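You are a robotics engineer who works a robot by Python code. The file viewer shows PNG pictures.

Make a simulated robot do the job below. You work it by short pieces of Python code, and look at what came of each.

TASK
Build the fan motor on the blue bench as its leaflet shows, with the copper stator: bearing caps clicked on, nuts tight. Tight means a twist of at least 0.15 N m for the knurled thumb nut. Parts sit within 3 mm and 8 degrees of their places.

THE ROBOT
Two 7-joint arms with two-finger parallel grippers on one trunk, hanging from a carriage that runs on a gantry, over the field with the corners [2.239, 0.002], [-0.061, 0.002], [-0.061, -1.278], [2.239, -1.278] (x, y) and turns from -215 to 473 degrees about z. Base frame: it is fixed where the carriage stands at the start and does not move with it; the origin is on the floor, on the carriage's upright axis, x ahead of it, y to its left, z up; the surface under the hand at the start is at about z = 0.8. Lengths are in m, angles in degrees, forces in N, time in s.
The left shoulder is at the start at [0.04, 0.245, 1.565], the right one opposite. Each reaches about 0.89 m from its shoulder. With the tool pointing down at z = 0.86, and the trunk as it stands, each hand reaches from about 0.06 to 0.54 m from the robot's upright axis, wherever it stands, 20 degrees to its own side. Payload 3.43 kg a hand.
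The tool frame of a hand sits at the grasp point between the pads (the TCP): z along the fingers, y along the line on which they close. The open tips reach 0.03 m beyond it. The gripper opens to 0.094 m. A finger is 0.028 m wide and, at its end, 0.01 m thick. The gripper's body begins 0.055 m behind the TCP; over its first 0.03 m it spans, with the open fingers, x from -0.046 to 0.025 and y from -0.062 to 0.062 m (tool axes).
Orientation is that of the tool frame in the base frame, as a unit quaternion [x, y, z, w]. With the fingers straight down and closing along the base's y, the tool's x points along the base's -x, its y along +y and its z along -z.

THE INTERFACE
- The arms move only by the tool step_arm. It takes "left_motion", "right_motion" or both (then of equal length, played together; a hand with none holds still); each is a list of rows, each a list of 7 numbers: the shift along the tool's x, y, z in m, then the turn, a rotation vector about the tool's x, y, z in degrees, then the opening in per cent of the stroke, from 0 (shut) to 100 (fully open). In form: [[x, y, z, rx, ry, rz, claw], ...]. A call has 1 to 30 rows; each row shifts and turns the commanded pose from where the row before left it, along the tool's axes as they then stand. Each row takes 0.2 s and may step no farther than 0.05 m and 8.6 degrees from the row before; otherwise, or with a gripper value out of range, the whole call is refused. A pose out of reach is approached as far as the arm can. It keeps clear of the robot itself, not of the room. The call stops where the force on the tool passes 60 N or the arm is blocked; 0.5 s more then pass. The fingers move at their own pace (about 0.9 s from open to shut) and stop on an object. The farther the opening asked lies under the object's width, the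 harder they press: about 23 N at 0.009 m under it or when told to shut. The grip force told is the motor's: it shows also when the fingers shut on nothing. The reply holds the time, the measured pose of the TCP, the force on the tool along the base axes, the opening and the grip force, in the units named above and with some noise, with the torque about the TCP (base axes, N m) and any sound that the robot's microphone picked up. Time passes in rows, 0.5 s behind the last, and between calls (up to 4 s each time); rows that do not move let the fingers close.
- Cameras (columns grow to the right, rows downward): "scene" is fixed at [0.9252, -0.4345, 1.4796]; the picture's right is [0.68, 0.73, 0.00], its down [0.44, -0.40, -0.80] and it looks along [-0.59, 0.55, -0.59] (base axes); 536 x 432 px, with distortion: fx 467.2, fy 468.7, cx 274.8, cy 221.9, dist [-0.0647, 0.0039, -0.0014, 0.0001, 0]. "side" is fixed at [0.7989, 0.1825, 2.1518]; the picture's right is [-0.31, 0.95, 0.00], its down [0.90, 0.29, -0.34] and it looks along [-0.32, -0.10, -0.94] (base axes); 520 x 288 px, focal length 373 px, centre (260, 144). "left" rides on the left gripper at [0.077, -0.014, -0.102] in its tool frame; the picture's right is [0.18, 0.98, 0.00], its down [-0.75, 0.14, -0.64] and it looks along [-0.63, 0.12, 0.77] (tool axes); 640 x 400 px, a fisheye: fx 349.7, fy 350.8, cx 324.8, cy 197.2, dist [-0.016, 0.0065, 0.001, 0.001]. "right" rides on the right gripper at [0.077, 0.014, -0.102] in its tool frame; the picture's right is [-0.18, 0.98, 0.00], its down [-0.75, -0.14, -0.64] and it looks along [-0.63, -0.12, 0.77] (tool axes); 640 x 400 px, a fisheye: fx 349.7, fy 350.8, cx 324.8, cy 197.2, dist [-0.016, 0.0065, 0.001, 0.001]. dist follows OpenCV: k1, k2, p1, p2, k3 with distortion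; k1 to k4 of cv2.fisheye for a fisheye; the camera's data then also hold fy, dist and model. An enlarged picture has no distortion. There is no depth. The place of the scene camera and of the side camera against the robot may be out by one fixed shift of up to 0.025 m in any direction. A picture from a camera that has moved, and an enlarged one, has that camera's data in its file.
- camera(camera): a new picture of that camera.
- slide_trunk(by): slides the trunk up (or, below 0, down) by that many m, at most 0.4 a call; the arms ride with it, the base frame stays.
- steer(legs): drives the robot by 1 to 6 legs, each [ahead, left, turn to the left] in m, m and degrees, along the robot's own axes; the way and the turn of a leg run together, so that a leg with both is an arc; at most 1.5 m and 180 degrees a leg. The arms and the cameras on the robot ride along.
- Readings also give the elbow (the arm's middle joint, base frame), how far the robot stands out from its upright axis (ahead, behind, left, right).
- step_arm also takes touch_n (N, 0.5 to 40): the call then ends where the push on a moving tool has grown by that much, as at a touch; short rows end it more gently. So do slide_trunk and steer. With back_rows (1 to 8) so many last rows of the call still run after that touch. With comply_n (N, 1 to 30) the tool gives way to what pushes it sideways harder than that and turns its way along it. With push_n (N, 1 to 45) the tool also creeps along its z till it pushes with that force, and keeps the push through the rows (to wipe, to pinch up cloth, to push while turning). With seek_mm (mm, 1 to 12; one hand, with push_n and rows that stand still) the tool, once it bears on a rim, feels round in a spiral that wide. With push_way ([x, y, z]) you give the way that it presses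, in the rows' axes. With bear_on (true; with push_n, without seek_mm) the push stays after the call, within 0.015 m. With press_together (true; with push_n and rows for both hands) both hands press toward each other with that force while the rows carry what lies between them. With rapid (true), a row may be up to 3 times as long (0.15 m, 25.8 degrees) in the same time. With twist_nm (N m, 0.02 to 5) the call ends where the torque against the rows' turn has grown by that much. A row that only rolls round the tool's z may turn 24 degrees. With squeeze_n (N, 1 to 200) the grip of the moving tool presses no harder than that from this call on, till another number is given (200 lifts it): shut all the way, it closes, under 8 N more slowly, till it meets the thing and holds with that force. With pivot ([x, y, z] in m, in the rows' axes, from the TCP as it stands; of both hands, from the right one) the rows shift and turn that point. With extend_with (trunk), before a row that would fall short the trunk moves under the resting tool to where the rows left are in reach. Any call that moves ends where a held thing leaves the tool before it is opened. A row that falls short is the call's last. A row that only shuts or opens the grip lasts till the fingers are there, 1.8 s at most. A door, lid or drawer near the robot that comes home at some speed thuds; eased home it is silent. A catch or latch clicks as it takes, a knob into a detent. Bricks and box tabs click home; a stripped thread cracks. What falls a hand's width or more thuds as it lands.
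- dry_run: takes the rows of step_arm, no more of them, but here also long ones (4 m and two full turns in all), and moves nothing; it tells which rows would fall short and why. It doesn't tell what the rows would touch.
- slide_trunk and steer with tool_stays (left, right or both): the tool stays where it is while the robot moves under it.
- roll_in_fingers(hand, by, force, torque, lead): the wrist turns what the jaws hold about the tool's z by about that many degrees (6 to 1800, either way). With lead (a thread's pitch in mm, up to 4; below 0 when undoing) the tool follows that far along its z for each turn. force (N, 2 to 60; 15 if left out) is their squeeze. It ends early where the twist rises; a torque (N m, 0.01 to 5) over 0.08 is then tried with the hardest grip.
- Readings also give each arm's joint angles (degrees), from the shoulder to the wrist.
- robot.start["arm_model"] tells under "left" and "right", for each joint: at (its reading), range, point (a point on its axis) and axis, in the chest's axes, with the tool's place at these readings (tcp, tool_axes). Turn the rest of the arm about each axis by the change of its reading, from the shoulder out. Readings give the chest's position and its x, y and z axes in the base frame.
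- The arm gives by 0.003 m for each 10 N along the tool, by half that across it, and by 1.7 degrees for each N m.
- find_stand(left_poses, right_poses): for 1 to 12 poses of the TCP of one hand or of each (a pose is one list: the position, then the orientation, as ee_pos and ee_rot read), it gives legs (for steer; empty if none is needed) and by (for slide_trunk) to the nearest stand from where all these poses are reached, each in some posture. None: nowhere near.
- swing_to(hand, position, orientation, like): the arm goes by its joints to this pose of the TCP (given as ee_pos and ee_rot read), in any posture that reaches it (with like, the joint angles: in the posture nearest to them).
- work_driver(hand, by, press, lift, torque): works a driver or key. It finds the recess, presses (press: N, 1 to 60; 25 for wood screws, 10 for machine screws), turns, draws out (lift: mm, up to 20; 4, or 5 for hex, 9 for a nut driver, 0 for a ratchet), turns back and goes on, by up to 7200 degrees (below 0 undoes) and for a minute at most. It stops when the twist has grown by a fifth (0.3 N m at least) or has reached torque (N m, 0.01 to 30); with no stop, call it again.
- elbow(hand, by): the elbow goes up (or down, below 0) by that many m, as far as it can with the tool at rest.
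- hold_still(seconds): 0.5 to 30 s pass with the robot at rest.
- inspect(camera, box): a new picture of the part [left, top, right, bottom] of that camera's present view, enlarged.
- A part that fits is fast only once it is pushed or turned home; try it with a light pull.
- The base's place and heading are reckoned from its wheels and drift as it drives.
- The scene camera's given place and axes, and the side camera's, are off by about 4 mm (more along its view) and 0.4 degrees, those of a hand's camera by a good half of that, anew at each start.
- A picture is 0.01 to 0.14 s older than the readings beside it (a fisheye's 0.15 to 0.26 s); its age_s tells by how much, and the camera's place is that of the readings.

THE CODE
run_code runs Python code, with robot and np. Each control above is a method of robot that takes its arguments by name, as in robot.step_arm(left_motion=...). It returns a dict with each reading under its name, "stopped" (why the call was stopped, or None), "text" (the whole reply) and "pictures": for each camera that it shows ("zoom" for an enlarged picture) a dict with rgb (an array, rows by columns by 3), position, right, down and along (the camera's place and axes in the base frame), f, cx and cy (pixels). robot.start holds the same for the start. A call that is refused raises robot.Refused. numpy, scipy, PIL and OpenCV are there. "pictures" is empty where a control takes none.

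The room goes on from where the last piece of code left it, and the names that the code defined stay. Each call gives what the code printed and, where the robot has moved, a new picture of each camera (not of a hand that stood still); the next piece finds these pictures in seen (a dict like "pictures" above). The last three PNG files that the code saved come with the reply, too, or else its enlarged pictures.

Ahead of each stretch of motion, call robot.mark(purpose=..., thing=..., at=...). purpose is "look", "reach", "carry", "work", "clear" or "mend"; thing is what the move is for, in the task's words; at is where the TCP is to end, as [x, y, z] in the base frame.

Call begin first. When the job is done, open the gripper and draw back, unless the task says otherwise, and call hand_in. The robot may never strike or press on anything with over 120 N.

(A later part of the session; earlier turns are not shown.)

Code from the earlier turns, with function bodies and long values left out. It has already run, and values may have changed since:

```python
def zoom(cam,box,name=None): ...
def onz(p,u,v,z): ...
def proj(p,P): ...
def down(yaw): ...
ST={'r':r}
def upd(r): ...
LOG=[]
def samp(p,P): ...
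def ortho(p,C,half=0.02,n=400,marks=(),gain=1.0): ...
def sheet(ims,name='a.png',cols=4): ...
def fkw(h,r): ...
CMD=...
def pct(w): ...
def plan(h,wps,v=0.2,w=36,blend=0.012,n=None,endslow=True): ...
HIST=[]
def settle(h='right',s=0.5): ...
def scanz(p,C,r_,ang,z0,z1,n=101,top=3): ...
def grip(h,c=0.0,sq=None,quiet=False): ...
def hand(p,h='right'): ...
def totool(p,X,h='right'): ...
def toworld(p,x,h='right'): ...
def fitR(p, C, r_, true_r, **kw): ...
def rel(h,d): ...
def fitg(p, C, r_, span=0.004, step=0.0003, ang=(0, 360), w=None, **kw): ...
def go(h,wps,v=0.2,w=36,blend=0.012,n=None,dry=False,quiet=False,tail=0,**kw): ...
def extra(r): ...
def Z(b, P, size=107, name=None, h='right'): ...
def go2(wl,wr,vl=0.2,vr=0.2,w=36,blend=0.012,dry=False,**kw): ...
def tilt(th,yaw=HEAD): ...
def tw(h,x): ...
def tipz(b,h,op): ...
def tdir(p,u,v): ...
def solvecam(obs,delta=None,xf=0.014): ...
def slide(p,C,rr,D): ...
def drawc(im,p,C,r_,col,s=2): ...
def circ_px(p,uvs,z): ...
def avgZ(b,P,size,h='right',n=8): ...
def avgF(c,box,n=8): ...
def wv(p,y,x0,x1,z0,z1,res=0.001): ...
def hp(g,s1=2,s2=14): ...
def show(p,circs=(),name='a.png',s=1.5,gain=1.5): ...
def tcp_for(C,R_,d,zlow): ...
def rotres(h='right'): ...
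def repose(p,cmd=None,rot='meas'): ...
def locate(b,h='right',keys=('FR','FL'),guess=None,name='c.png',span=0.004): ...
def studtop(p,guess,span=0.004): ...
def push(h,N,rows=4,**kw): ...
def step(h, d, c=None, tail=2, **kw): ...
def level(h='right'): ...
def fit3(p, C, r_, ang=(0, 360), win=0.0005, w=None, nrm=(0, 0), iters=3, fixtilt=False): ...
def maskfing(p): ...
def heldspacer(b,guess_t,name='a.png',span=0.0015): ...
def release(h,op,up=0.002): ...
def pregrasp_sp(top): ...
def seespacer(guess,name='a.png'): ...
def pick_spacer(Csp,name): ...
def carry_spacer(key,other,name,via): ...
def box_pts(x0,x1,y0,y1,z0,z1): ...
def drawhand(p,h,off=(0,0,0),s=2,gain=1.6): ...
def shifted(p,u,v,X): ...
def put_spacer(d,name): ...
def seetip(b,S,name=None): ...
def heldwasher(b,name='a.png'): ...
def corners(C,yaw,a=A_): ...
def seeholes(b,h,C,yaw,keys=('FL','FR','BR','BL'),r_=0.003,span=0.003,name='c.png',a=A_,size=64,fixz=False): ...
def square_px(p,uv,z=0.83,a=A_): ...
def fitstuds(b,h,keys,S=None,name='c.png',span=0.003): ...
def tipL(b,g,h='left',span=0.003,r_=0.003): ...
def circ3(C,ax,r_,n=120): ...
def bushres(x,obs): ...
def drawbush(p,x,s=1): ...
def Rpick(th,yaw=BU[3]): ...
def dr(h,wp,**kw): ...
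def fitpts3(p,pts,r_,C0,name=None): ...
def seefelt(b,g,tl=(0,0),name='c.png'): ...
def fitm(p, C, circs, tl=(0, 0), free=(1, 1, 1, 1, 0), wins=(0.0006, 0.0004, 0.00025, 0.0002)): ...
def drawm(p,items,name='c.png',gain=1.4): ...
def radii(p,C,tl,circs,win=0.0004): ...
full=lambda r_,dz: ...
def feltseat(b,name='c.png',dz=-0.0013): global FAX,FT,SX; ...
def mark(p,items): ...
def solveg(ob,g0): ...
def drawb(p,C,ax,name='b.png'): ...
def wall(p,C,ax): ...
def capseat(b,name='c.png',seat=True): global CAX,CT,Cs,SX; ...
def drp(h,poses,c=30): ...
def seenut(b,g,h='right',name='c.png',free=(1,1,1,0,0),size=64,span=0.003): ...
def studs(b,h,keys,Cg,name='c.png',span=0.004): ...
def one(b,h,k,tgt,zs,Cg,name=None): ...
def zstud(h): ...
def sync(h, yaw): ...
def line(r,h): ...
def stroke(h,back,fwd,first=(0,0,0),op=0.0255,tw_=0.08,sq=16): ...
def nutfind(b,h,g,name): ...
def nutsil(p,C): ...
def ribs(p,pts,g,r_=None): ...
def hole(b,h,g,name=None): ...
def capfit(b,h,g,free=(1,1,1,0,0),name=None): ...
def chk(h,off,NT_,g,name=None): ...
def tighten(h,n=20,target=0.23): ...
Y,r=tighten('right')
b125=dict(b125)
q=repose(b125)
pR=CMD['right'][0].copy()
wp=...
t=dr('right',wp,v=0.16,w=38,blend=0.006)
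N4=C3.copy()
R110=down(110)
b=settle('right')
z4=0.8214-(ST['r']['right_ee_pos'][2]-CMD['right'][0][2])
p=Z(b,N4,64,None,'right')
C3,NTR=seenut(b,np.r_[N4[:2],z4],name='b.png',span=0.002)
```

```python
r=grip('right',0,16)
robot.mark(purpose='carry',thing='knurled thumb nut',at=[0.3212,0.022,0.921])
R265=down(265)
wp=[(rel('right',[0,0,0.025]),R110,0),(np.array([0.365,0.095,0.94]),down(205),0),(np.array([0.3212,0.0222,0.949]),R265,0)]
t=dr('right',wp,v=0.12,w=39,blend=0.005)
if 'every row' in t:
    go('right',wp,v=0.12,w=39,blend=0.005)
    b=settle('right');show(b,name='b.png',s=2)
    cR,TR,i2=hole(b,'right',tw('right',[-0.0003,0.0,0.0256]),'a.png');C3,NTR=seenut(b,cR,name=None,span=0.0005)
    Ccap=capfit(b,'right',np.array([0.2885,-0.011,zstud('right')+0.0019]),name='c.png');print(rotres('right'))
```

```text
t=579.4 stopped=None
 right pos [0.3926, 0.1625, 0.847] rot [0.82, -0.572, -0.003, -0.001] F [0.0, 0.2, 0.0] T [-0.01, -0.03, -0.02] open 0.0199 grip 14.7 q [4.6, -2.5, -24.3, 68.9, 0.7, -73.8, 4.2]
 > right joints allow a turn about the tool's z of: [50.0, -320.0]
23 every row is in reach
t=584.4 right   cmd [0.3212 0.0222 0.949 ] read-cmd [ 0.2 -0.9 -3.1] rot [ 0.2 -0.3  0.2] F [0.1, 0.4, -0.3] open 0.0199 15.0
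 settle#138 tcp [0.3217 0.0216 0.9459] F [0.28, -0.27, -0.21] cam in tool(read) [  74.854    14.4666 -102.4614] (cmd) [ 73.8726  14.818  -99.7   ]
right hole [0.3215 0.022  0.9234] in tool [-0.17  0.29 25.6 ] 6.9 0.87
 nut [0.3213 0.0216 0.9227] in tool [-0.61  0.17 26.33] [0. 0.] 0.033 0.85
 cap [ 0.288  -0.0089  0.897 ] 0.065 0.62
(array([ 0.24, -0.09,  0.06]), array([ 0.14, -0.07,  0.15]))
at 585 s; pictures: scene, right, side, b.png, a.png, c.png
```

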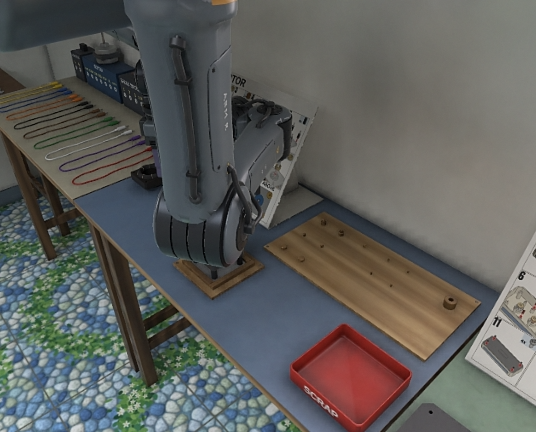

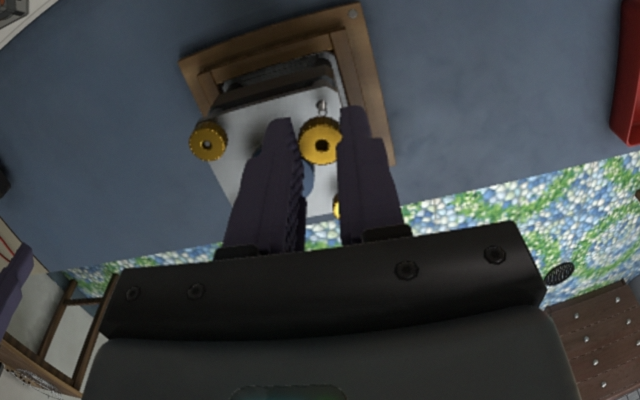

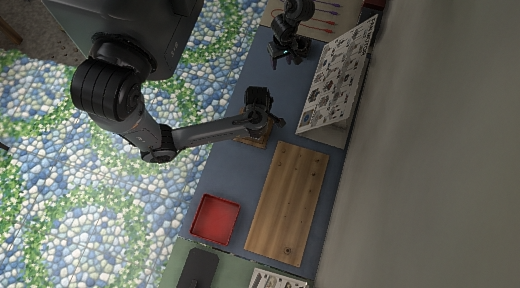

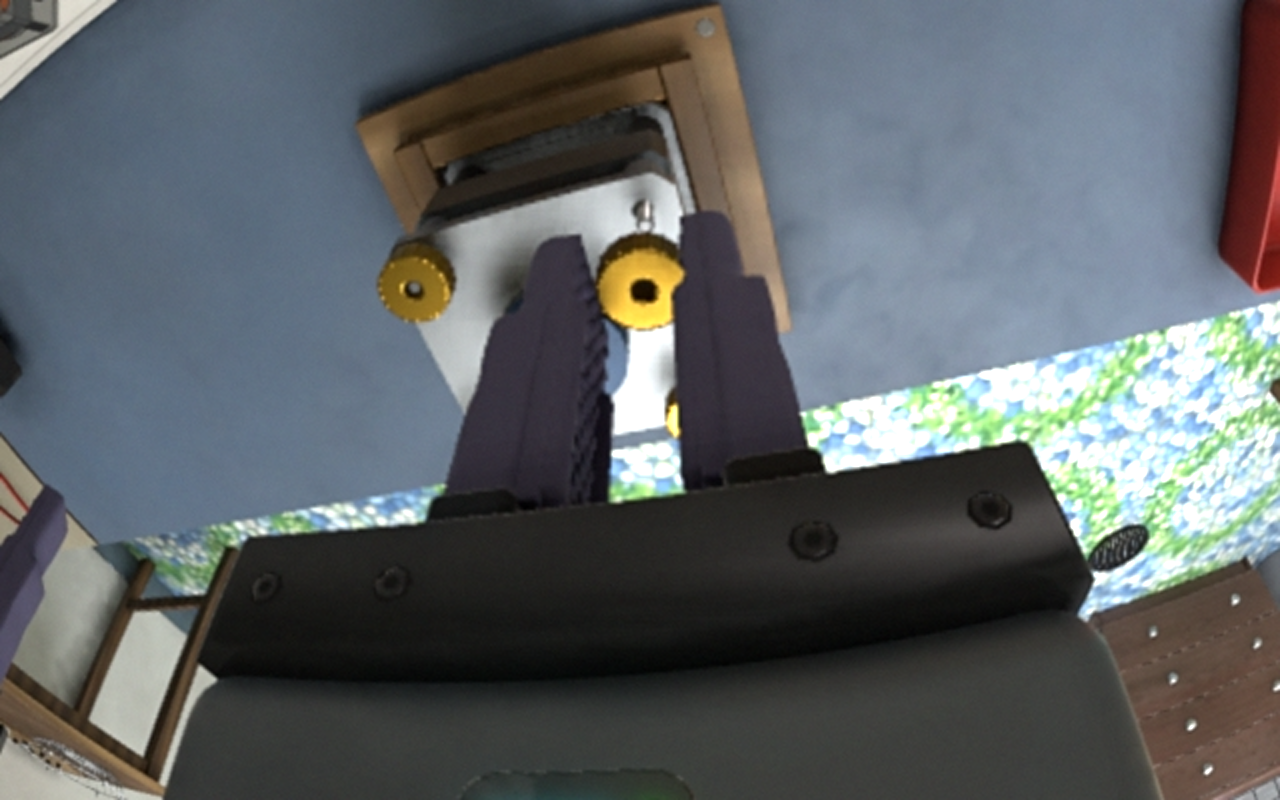

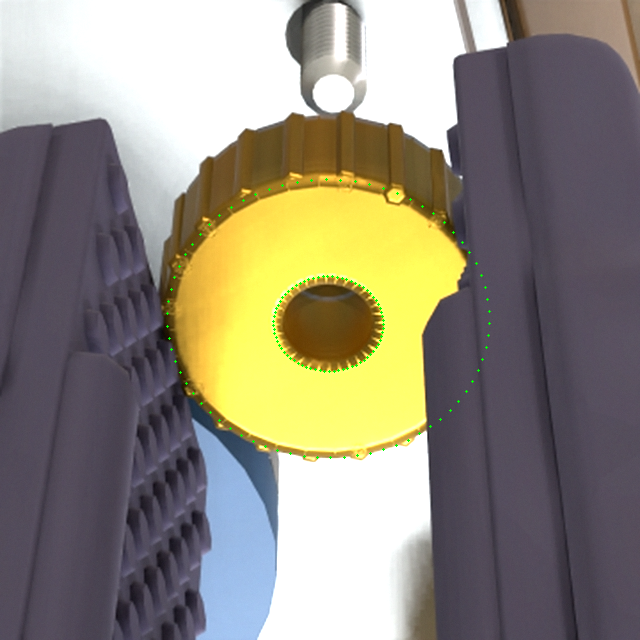

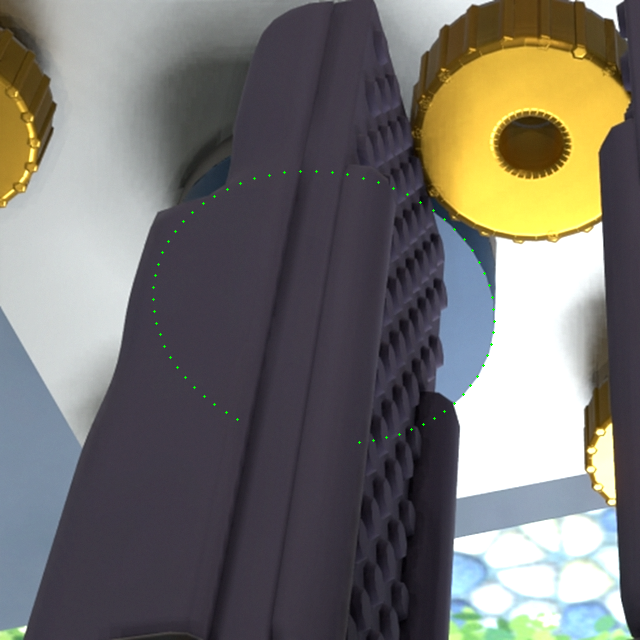

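```python
zs=zstud('right');CgR,cs=studs(b,'right',('BR','BL'),np.array([0.2888,-0.0105,zs]),span=0.003);print(zs)
Cn=(C3+cR)/2;NTR=CMD['right'][1].inv().apply(Cn-CMD['right'][0]);print('stud - nut',(cs['BR']-Cn)*1000)
```

```text
BR [0.3221 0.0235 0.8944] 2.94 0.012 1.0
   BL [0.2566 0.0244 0.8944] 2.95 0.014 1.0
 studs ['BR', 'BL'] [ 0.289  -0.0087  0.8945] yaw -0.66 res 0.26
0.8944
stud - nut [  0.6864   1.8136 -28.5161]
at 585 s; pictures: c.png
```

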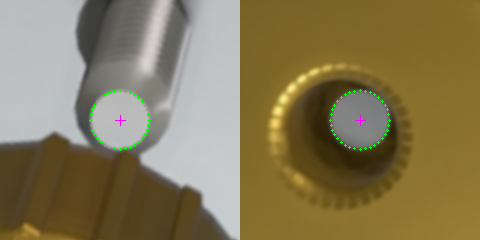

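```python
BRBL=np.array([0.0654,-0.0009,0]);BLg=np.array([0.2566,0.0244,0.8944])
def chk2(name=None):
    b=settle('right');g=np.r_[BLg[:2],zstud('right')+0.0001];p=Z(b,g,64,None,'right');C,rr,e,sh=studtop(p,g,0.003)
    if name: sheet([ortho(p,C,0.006,240,[(C,rr)])],name,1)
    d=C+BRBL-tw('right',NTR);print(' BL',C,round(rr*2000,2),round(sh,2),'stud - nut',(d*1000).round(2));return d
go('right',[(rel('right',[0.0007,0.0015,-0.014]),)],v=0.03)
d=chk2('c.png')
```

```text
t=586.3 right   cmd [0.3219 0.0237 0.935 ] read-cmd [-0.2 -2.7 -1.8] rot [ 0.2 -0.1  0.1] F [0.2, -0.1, -0.1] open 0.0199 15.1
 settle#139 tcp [0.3218 0.0213 0.9333] F [0.1, -0.14, -0.22] cam in tool(read) [  76.9698   15.787  -101.0507] (cmd) [ 74.1503  15.6971 -99.7   ]
 BL [0.2564 0.025  0.8931] 2.96 1.0 stud - nut [ -0.34   0.81 -15.93]
at 587 s; pictures: scene, right, side, c.png
```

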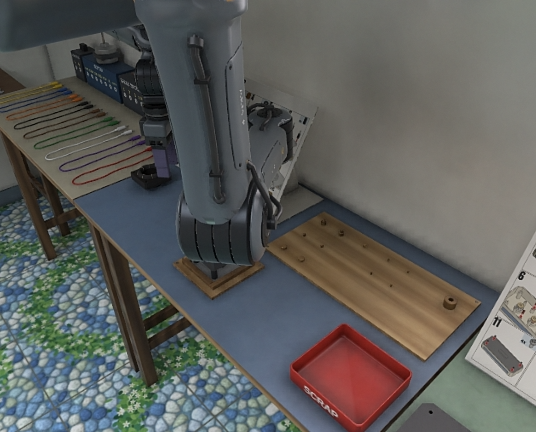

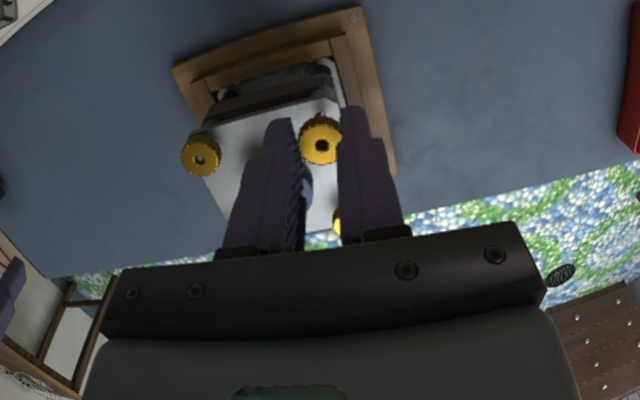

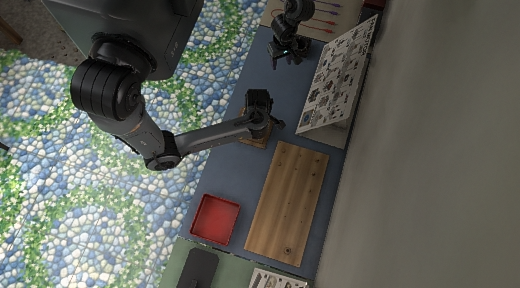

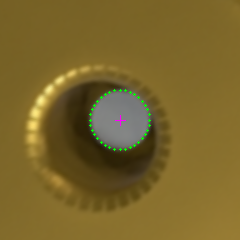

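```python
p0=CMD['right'][0].copy()
r=go('right',[(p0+[-0.0002,0.0005,-0.002],),(p0+[-0.0002,0.0005,-0.0145],)],v=0.008,blend=0.0003,touch_n=3,tail=2)
d=chk2()
print(robot.dry_run(right_motion=[[0,0,0,0,0,22.5,0]]*14)['text'])
```

```text
t=589.2 right STOP: stopped in row 9 (right hand): the force on the tool changed by as much as was asked; the commanded pose now lies on the row's line, as far along as the tool got cmd [0.3217 0.0242 0.9225] read-cmd [ 1.3 -2.1  0. ] rot [ 0.2 -0.1  0.1] F [-0.4, -0.4, -0.1] open 0.02 14.8
 settle#140 tcp [0.323  0.0221 0.9225] F [-0.03, 0.03, -0.66] cam in tool(read) [  75.9157   15.1765 -101.656 ] (cmd) [  73.5139   16.4555 -102.0021]
 BL [0.2563 0.0251 0.8914] 2.93 1.0 stud - nut [-0.18  0.38 -5.13]
every row is in reach
at 590 s; pictures: scene, right, side, 1276_zoom.png
```

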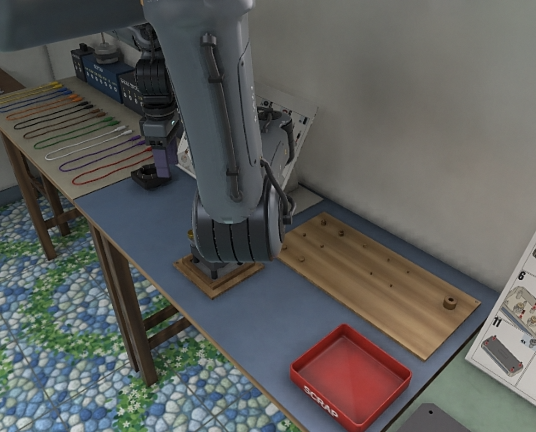

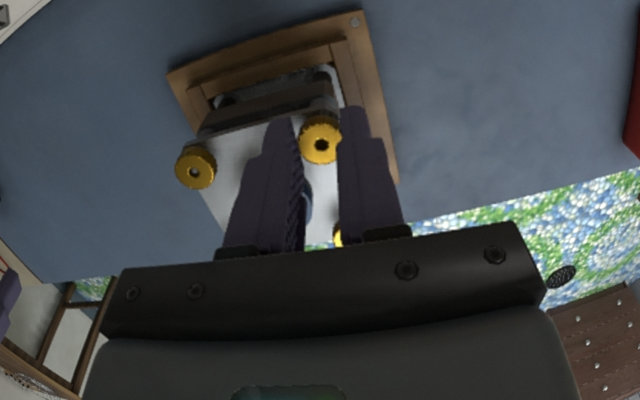

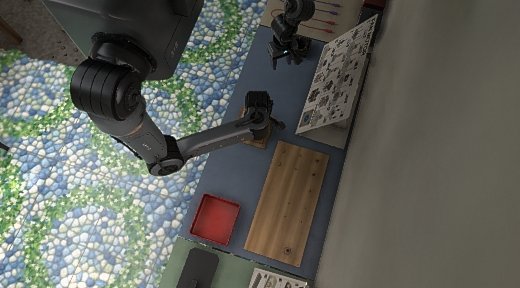

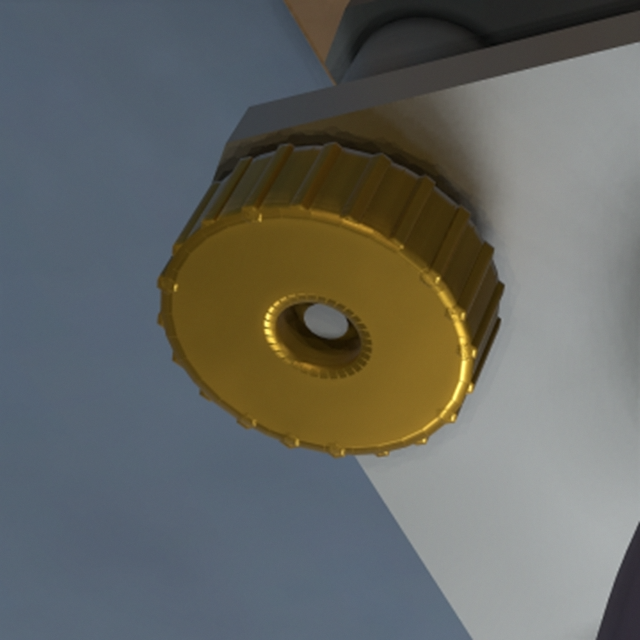

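```python
robot.mark(purpose='work',thing='knurled thumb nut',at=[0.3217,0.0242,0.9193])
r=upd(robot.step_arm(right_motion=[[0,0,0,0,0,22.5,0]]*14,push_n=3,twist_nm=0.12));line(r,'right');print(r['right_joint angles'])
if not r['stopped']:
    r=stroke('right',315,315,first=(0,0,-0.001))
```

```text
t=593.4 stop: None | pos [0.3237, 0.0224, 0.9218] yaw 309.8 F [0.2, -2.4, 1.2] T [-0.09, -0.03, 0.03] open 0.019 12.7
[-8.5, -9.6, -46.0, 86.9, 81.2, -77.0, 105.4]
t=598.5 stop: None | pos [0.3241, 0.0224, 0.9214] yaw 265.4 F [-0.5, 1.1, -0.3] T [0.01, -0.03, -0.02] open 0.019 13.5
t=601.9 stop: None | pos [0.3223, 0.0232, 0.9211] yaw 309.4 F [0.8, -1.2, 3.4] T [-0.02, 0.01, 0.01] open 0.019 13.8
at 602 s; pictures: scene, right, side
```

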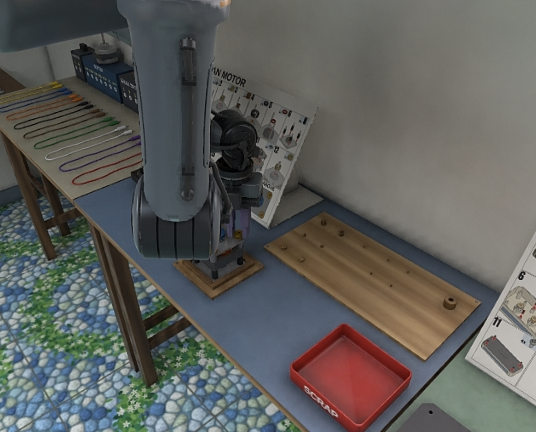

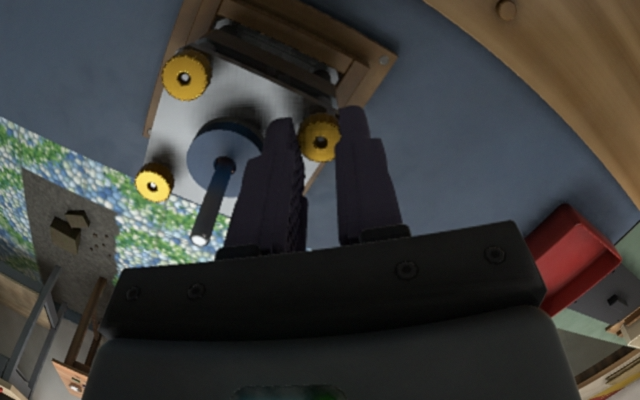

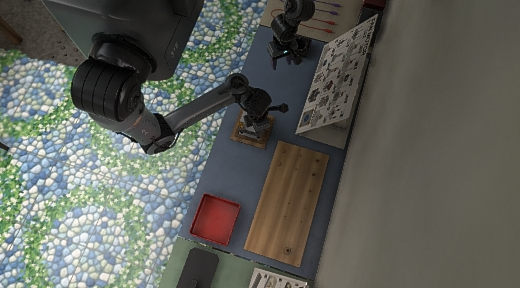

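```python
for i in range(3):
    r=stroke('right',315,315)
    if r['stopped']: break
t=robot.dry_run(right_motion=[[0,0,0,0,0,3,0]]*20)['text'];print(t)
if r['stopped'] and 'every row' in t: Y,r=tighten('right')
```

```text
t=606.6 stop: None | pos [0.3225, 0.0234, 0.9212] yaw 265.2 F [-0.1, -0.5, 0.4] T [-0.01, 0.02, 0.02] open 0.019 12.9
t=609.8 stop: None | pos [0.3234, 0.0235, 0.9194] yaw 309.6 F [-2.1, -2.9, 3.4] T [-0.05, 0.08, 0.0] open 0.019 13.0
t=615.8 stop: None | pos [0.3226, 0.0216, 0.9195] yaw 265.1 F [0.0, -0.2, 0.0] T [-0.04, 0.03, 0.01] open 0.019 13.6
t=619.1 stop: None | pos [0.3228, 0.0217, 0.9181] yaw 309.8 F [-0.8, 0.0, 2.9] T [-0.02, 0.06, 0.01] open 0.019 14.2
t=624.3 stop: None | pos [0.3241, 0.0209, 0.9178] yaw 265.2 F [0.1, -0.5, -0.2] T [0.0, 0.0, 0.01] open 0.019 13.5
t=626.6 stop: stopped in row 10 (right hand): the torque grew by the amount asked; the commanded pose is now the measured one | pos [0.324, 0.0214, 0.9174] yaw 88.4 F [1.2, 0.0, -0.3] T [-0.03, 0.01, -0.1] open 0.019 13.7
every row is in reach
baseline [0.08, -0.01]
t=630.6 stop: stopped in row 6 (right hand): the torque grew by the amount asked; the commanded pose is now the measured one | pos [0.3224, 0.0225, 0.9166] yaw 73.3 F [-0.5, 0.2, 0.1] T [-0.02, 0.05, -0.04] open 0.0187 23.4
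at 631 s; pictures: scene, right, side
```

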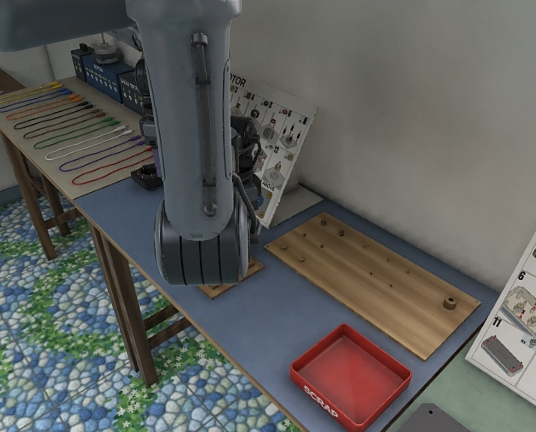

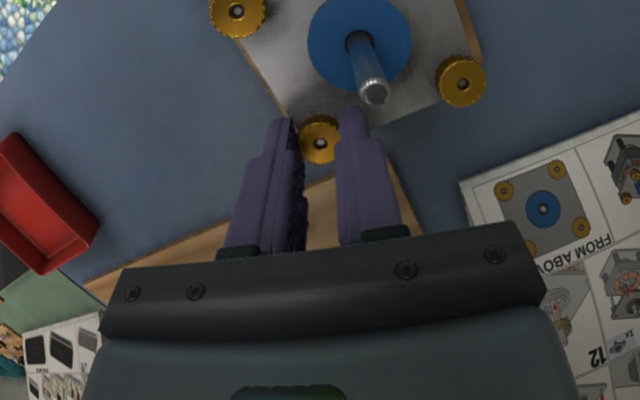

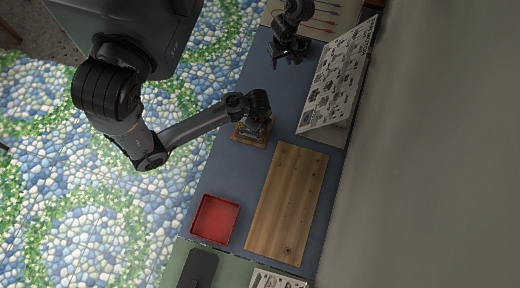

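```python
Ts=[r['right_ft_torque'][2]]+[upd(robot.hold_still(seconds=0.5))['right_ft_torque'][2] for i in range(3)];T0=float(np.mean(Ts));print(Ts)
r=upd(robot.step_arm(right_motion=[[0,0,0,0,0,2,0]]*15,twist_nm=round(0.23-T0,3)));Y=line(r,'right')
```

```text
[-0.04, -0.04, 0.0, -0.04]
t=634.8 stop: stopped in row 7 (right hand): the torque grew by the amount asked; the commanded pose is now the measured one | pos [0.3226, 0.0229, 0.9166] yaw 62.8 F [2.3, -1.1, 0.9] T [-0.04, -0.01, 0.03] open 0.019 23.2
at 635 s; pictures: scene, right, side
```

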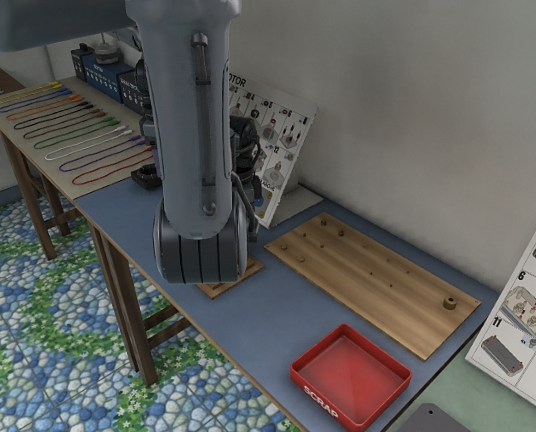

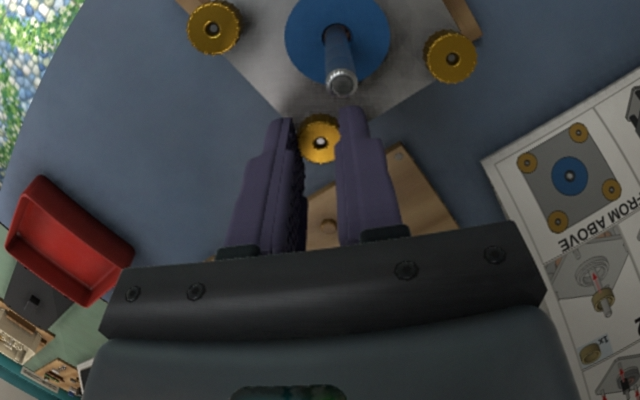

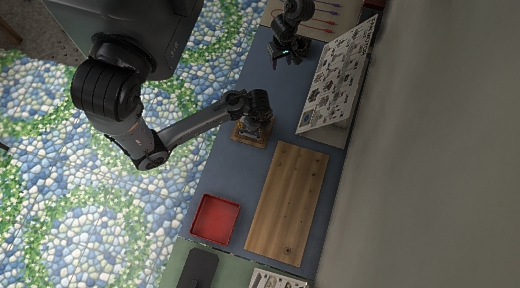

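```python
sync('right',Y)
robot.mark(purpose='clear',thing='knurled thumb nut',at=[0.3226,0.0229,0.936])
grip('right',pct(0.028),quiet=True)
b=settle('right');Ccap=capfit(b,'right',np.array([0.2893,-0.011,0.893]),name=None)
pR=CMD['right'][0].copy();FRg=Ccap+[0.0323,-0.0327,0]
robot.mark(purpose='reach',thing='knurled thumb nut',at=[float(FRg[0]),float(FRg[1]),0.9175])
R120=down(120)
wp=[(pR+[0.001,0,0.02],down(Y),pct(0.028)),(np.array([0.345,-0.005,0.94]),down(88),pct(0.028)),(np.array([FRg[0]+0.008,FRg[1],0.937]),down(115),pct(0.028)),(np.array([FRg[0],FRg[1],0.932]),R120,pct(0.028))]
t=dr('right',wp,v=0.09,w=38,blend=0.003)
if 'every row' in t:
    go('right',wp,v=0.09,w=38,blend=0.003)
    b=settle('right');show(b,name='b.png',s=2);z1=zstud('right')+0.0015
    cR,TR,i2=hole(b,'right',np.r_[FRg[:2],z1],'a.png');print(rotres('right'))
```

```text
settle#141 tcp [0.3225 0.0229 0.9166] F [-0.12, 0.32, -0.19] cam in tool(read) [  77.7597   13.7834 -103.1809] (cmd) [  77.9426   14.4392 -103.    ]
 cap [ 0.2885 -0.0113  0.8928] 0.025 0.97
11 every row is in reach
t=638.7 right   cmd [ 0.3208 -0.044   0.932 ] read-cmd [-0.7 -0.4  0.9] rot [ 0.3 -0.  -0.1] F [0.0, -0.2, 0.6] open 0.0277 0.0
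 settle#142 tcp [ 0.32   -0.0445  0.9328] F [0.13, 0.13, -0.28] cam in tool(read) [  78.4745   15.6766 -102.3325] (cmd) [  78.8786   17.0233 -102.8   ]
right hole [ 0.3236 -0.0442  0.892 ] in tool [ 1.53 -2.3  40.  ] 6.7 0.77
(array([ 0.26, -0.02, -0.1 ]), array([ 0.02, -0.1 , -0.09]))
at 639 s; pictures: scene, right, side, b.png, a.png
```

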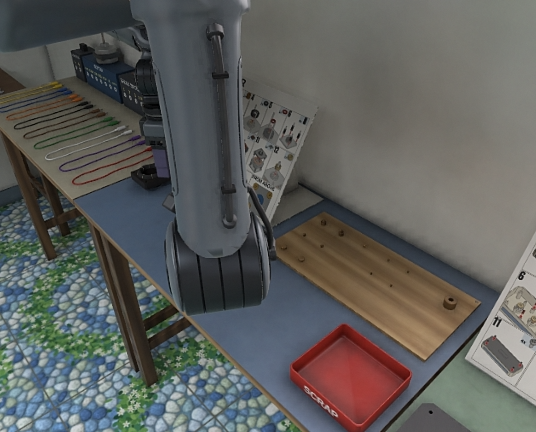

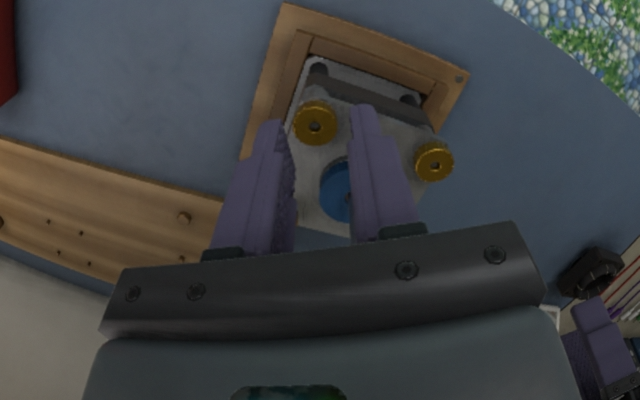

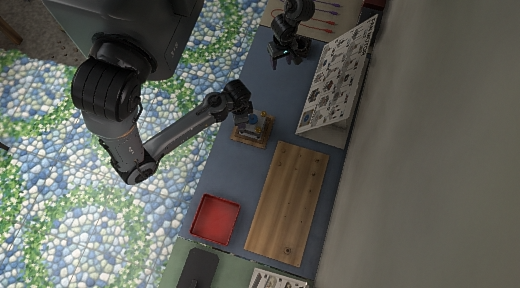

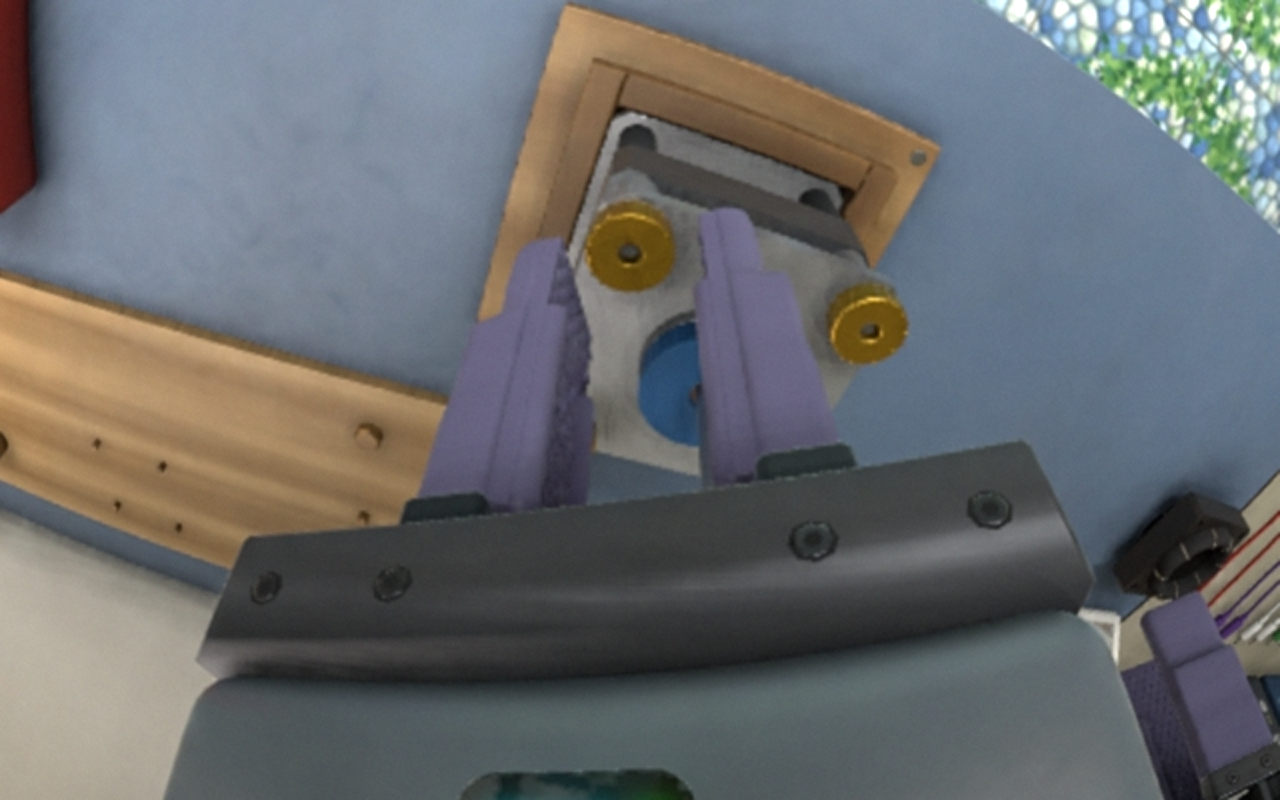

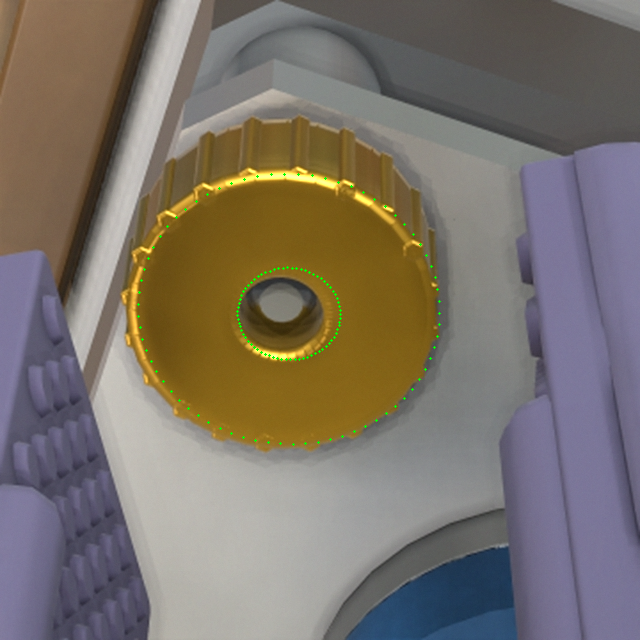

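```python
p0=np.array([0.3238,-0.0440,0.9165])
r=go('right',[(p0+[-0.0005,0,0.008],),(p0,)],v=0.02,blend=0.001,touch_n=4)
robot.mark(purpose='work',thing='knurled thumb nut',at=[float(v) for v in p0])
r=upd(robot.step_arm(right_motion=[[0,0,0,0,0,0,0]],squeeze_n=200));Y0=line(r,'right')
Ts=[r['right_ft_torque'][2]]+[upd(robot.hold_still(seconds=0.5))['right_ft_torque'][2] for i in range(2)];T0=float(np.mean(Ts));print(Ts)
r=upd(robot.step_arm(right_motion=[[0,0,0,0,0,2,0]]*20,twist_nm=round(0.22-T0,3)));Y=line(r,'right');print('turned',Y0-Y)
```

```text
t=640.7 right   cmd [ 0.3238 -0.044   0.9165] read-cmd [-0.8 -0.1  1. ] rot [ 0.3 -0.  -0.1] F [-0.1, 0.2, 0.2] open 0.0277 0.1
t=641.5 stop: None | pos [0.323, -0.0444, 0.9175] yaw 120.0 F [0.0, -0.8, 0.1] T [0.02, 0.01, 0.02] open 0.0195 23.1
[0.02, 0.04, -0.02]
t=645.4 stop: stopped in row 10 (right hand): the torque grew by the amount asked; the commanded pose is now the measured one | pos [0.3227, -0.0441, 0.9173] yaw 102.5 F [-0.2, 0.3, -0.2] T [0.01, -0.07, 0.1] open 0.0186 23.3
turned 17.497144373103907
at 645 s; pictures: scene, right, side
```

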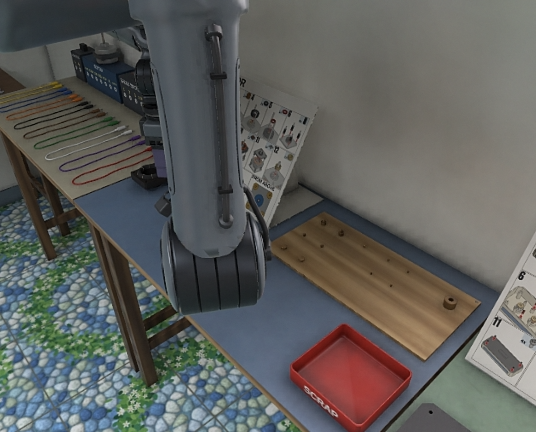

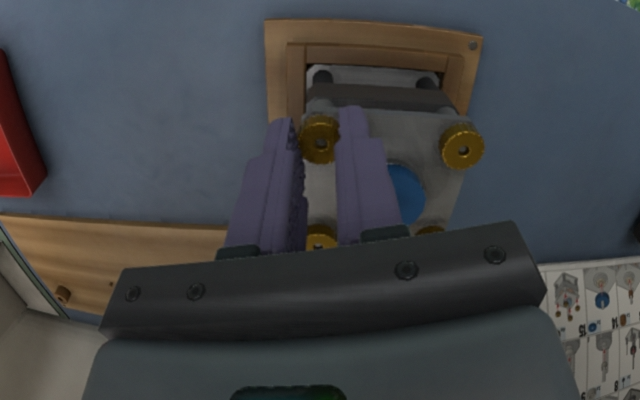

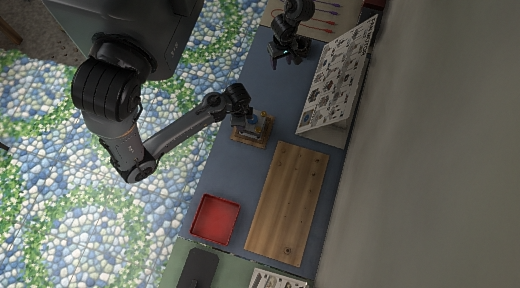

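```python
pB=[p for p in LOG if p.get('hist')==142][-1]
sync('right',Y);b=settle('right');print(ST['r']['right_ft_torque'])
g=tw('right',[0,0,0.0245]);pA=Z(b,g,64,None,'right')
def polar(p,C,r0=0.0095,r1=0.0109):
    a=np.radians(np.arange(0,360,0.25));rr=np.linspace(r0,r1,40);U=np.stack([np.cos(a),np.sin(a),0*a],1)
    return np.nan_to_num(samp(p,C+U[None]*rr[:,None,None]))
cB,rB,e,sh=fitg(pB,np.array([0.3240,-0.0440,0.892]),0.0099,span=0.001,step=0.0002,wins=(0.0004,0.0003));print(cB,rB)
cA,rA,e,sh=fitg(pA,g,0.0099,span=0.0015,step=0.0002,wins=(0.0004,0.0003),ang=((40,130),(230,350)));print(cA,rA)
sheet([ortho(pB,cB,0.015,640,[(cB,0.01015)],gain=1.5),ortho(pA,cA,0.015,640,[(cA,0.01015)],gain=1.9)],'a.png',2)
```

```text
settle#143 tcp [ 0.3226 -0.0442  0.9173] F [-0.18, -0.37, 0.45] cam in tool(read) [  77.9115   13.795  -103.0433] (cmd) [  78.4054   14.1067 -102.7   ]
[-0.03, 0.04, -0.01]
[ 0.3236 -0.0438  0.892 ] 0.010140440942915161
[ 0.3233 -0.0448  0.8928] 0.010205022859811824
at 646 s; pictures: scene, side, a.png
```

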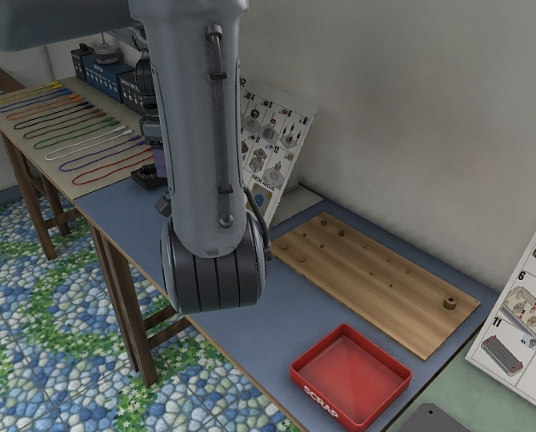

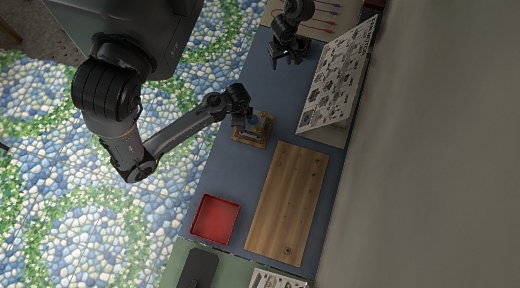

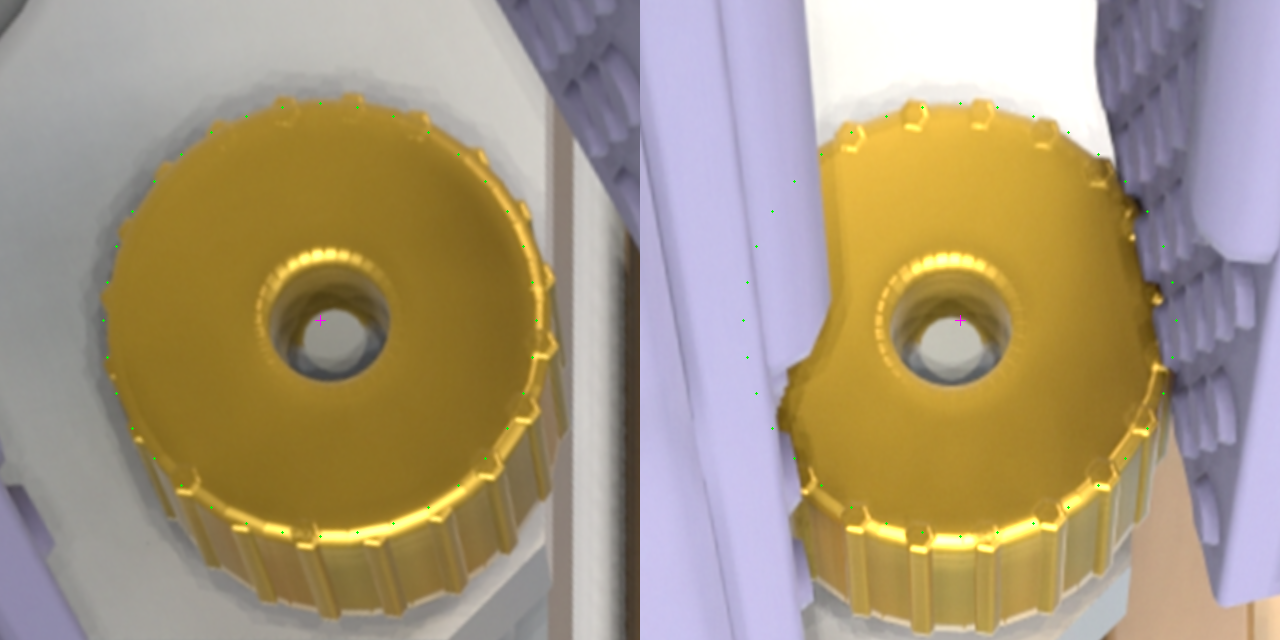

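```python
robot.mark(purpose='clear',thing='knurled thumb nut',at=[0.3226,-0.044,0.932])
grip('right',pct(0.026),quiet=True)
pR=CMD['right'][0].copy();R90=down(90)
robot.mark(purpose='reach',thing='blue bearing cap',at=[0.2895,-0.0115,0.9175])
wp=[(pR+[0,-0.001,0.018],down(Y),pct(0.026)),(np.array([0.292,-0.046,0.937]),R90,pct(0.046)),(np.array([0.2897,-0.035,0.936]),R90,pct(0.048)),(np.array([0.2897,-0.0115,0.932]),R90,pct(0.048))]
t=dr('right',wp,v=0.07,w=38,blend=0.002)
if 'every row' in t:
    go('right',wp,v=0.07,w=38,blend=0.002)
    b=settle('right');Ccap=capfit(b,'right',np.array([0.2895,-0.0115,zstud('right')+0.0016]),name='a.png')
```

```text
8 every row is in reach
t=648.6 right   cmd [ 0.2897 -0.0115  0.932 ] read-cmd [ 0.7 -0.4 -1.6] rot [ 0.2 -0.2 -0.3] F [-1.3, -0.3, 0.1] open 0.0475 0.0
 settle#144 tcp [ 0.2902 -0.0122  0.9305] F [0.29, 0.23, -0.13] cam in tool(read) [  77.6424   15.2152 -102.8318] (cmd) [  78.4   15.3 -101.2]
 cap [ 0.2892 -0.011   0.8937] 0.029 0.96
at 649 s; pictures: scene, right, side, a.png
```

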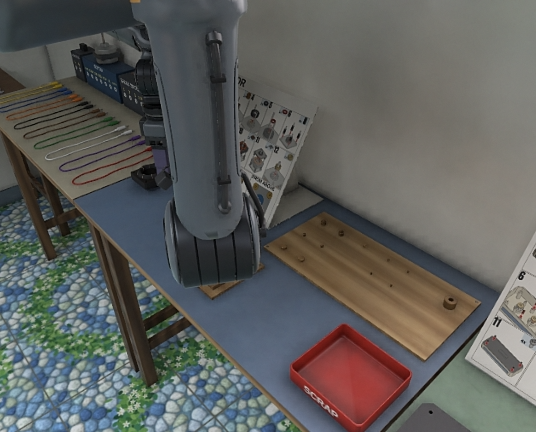

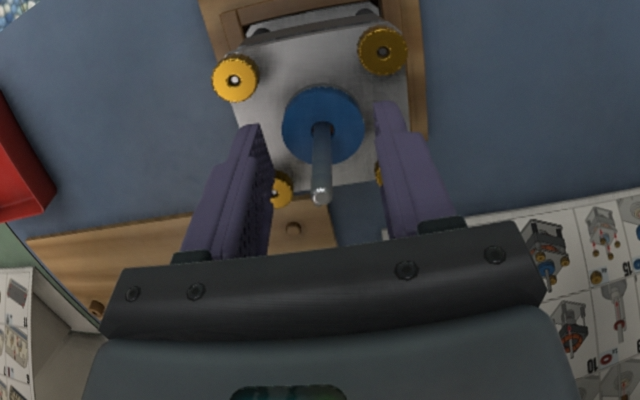

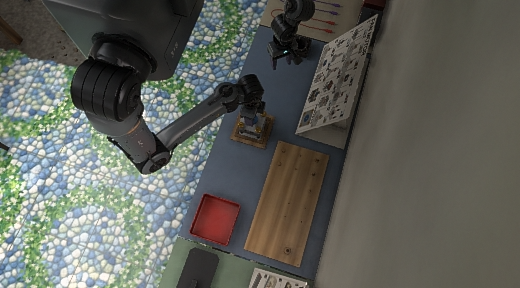

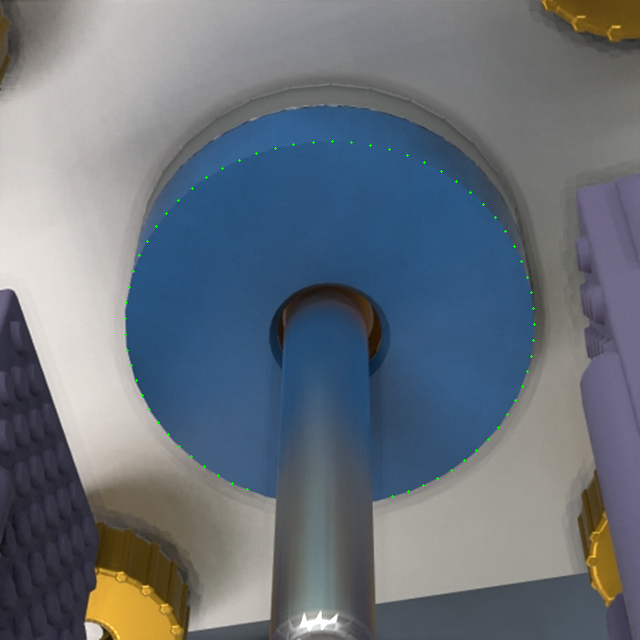

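```python
r=go('right',[(Ccap+[0,0,0.0252],R90,pct(0.046))],v=0.025,touch_n=4)
r=grip('right',0,16)
robot.mark(purpose='work',thing='blue bearing cap',at=[float(v) for v in CMD['right'][0]+[0,0,0.002]])
r=step('right',[0,0,0.0018],tail=3)
p=robot.camera(camera='right')['pictures']['right']
```

```text
t=650.6 right   cmd [ 0.2892 -0.011   0.9189] read-cmd [0.8 1.1 0.7] rot [ 0.2 -0.2 -0.3] F [0.7, 0.1, -0.2] open 0.0454 0.1
t=651.1 stopped=None
 right pos [0.2894, -0.0104, 0.9184] rot [-0.705, 0.709, 0.0, 0.002] F [0.4, -0.2, -0.4] T [0.02, 0.01, -0.02] open 0.0380 grip 13.9 q [-5.1, 6.8, -57.9, 95.3, 16.9, -86.8, 42.2]
 > right joints allow a turn about the tool's z of: [130.0, -360.0]
step [0.  0.  1.8] stop None pos [0.2895, -0.0105, 0.9185] F [-0.57, 0.92, -5.71] [-0.5, 0.4, -6.5] T [0.03, 0.01, 0.05] open 0.038
at 652 s; pictures: scene, right, side
```

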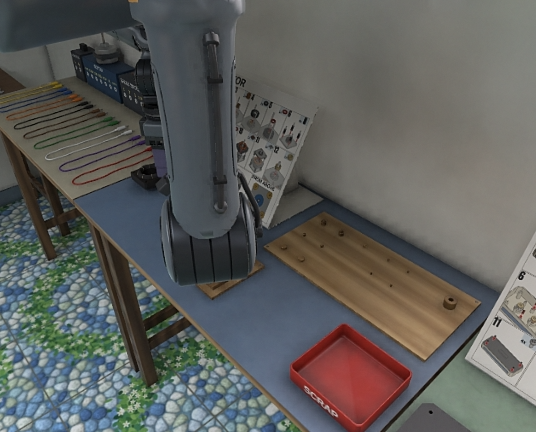

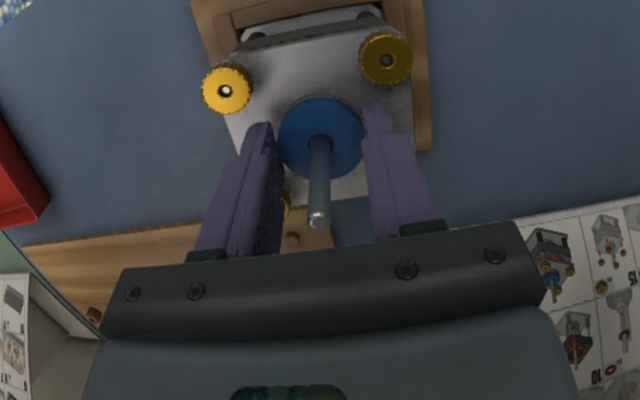

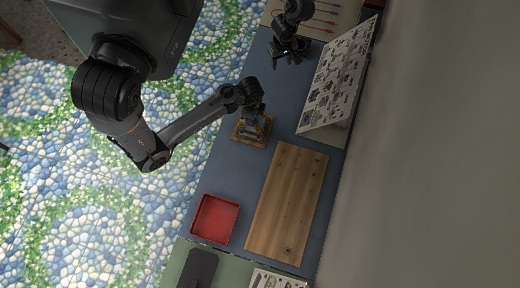

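```python
robot.mark(purpose='clear',thing='fan motor',at=[0.46,0.18,0.98])
go('right',[(rel('right',[0,0,-0.0018]),)],n=1,quiet=True)
grip('right',pct(0.05),quiet=True)
wp=[(rel('right',[0,0,0.075]),R90,pct(0.056)),(np.array([0.34,0.04,0.995]),R90,pct(0.07)),(np.array([0.46,0.18,0.98]),R90,100)]
t=dr('right',wp,v=0.16,blend=0.006)
if 'every row' in t:
    go('right',wp,v=0.16,blend=0.006)
    sc=robot.camera(camera='scene')['pictures']['scene'];u,v=proj(sc,[0.289,-0.012,0.87])[0]
    p=zoom('scene',[int(u-62),int(v-50),int(u+62),int(v+50)]);show(p,name='a.png',s=2,gain=1.4)
    sd=robot.camera(camera='side')['pictures']['side'];u,v=proj(sd,[0.289,-0.012,0.87])[0]
    p=zoom('side',[int(u-54),int(v-30),int(u+54),int(v+30)]);show(p,name='b.png',s=2,gain=1.5)
    show(sc,name='c.png',s=2,gain=1.2)
```

```text
13 every row is in reach
t=656.3 right   cmd [0.46 0.18 0.98] read-cmd [0.3 0.6 0.5] rot [ 0.   0.  -0.2] F [0.1, 0.6, 0.3] open 0.0937 0.1
at 656 s; pictures: scene, right, side, a.png, b.png, c.png
```

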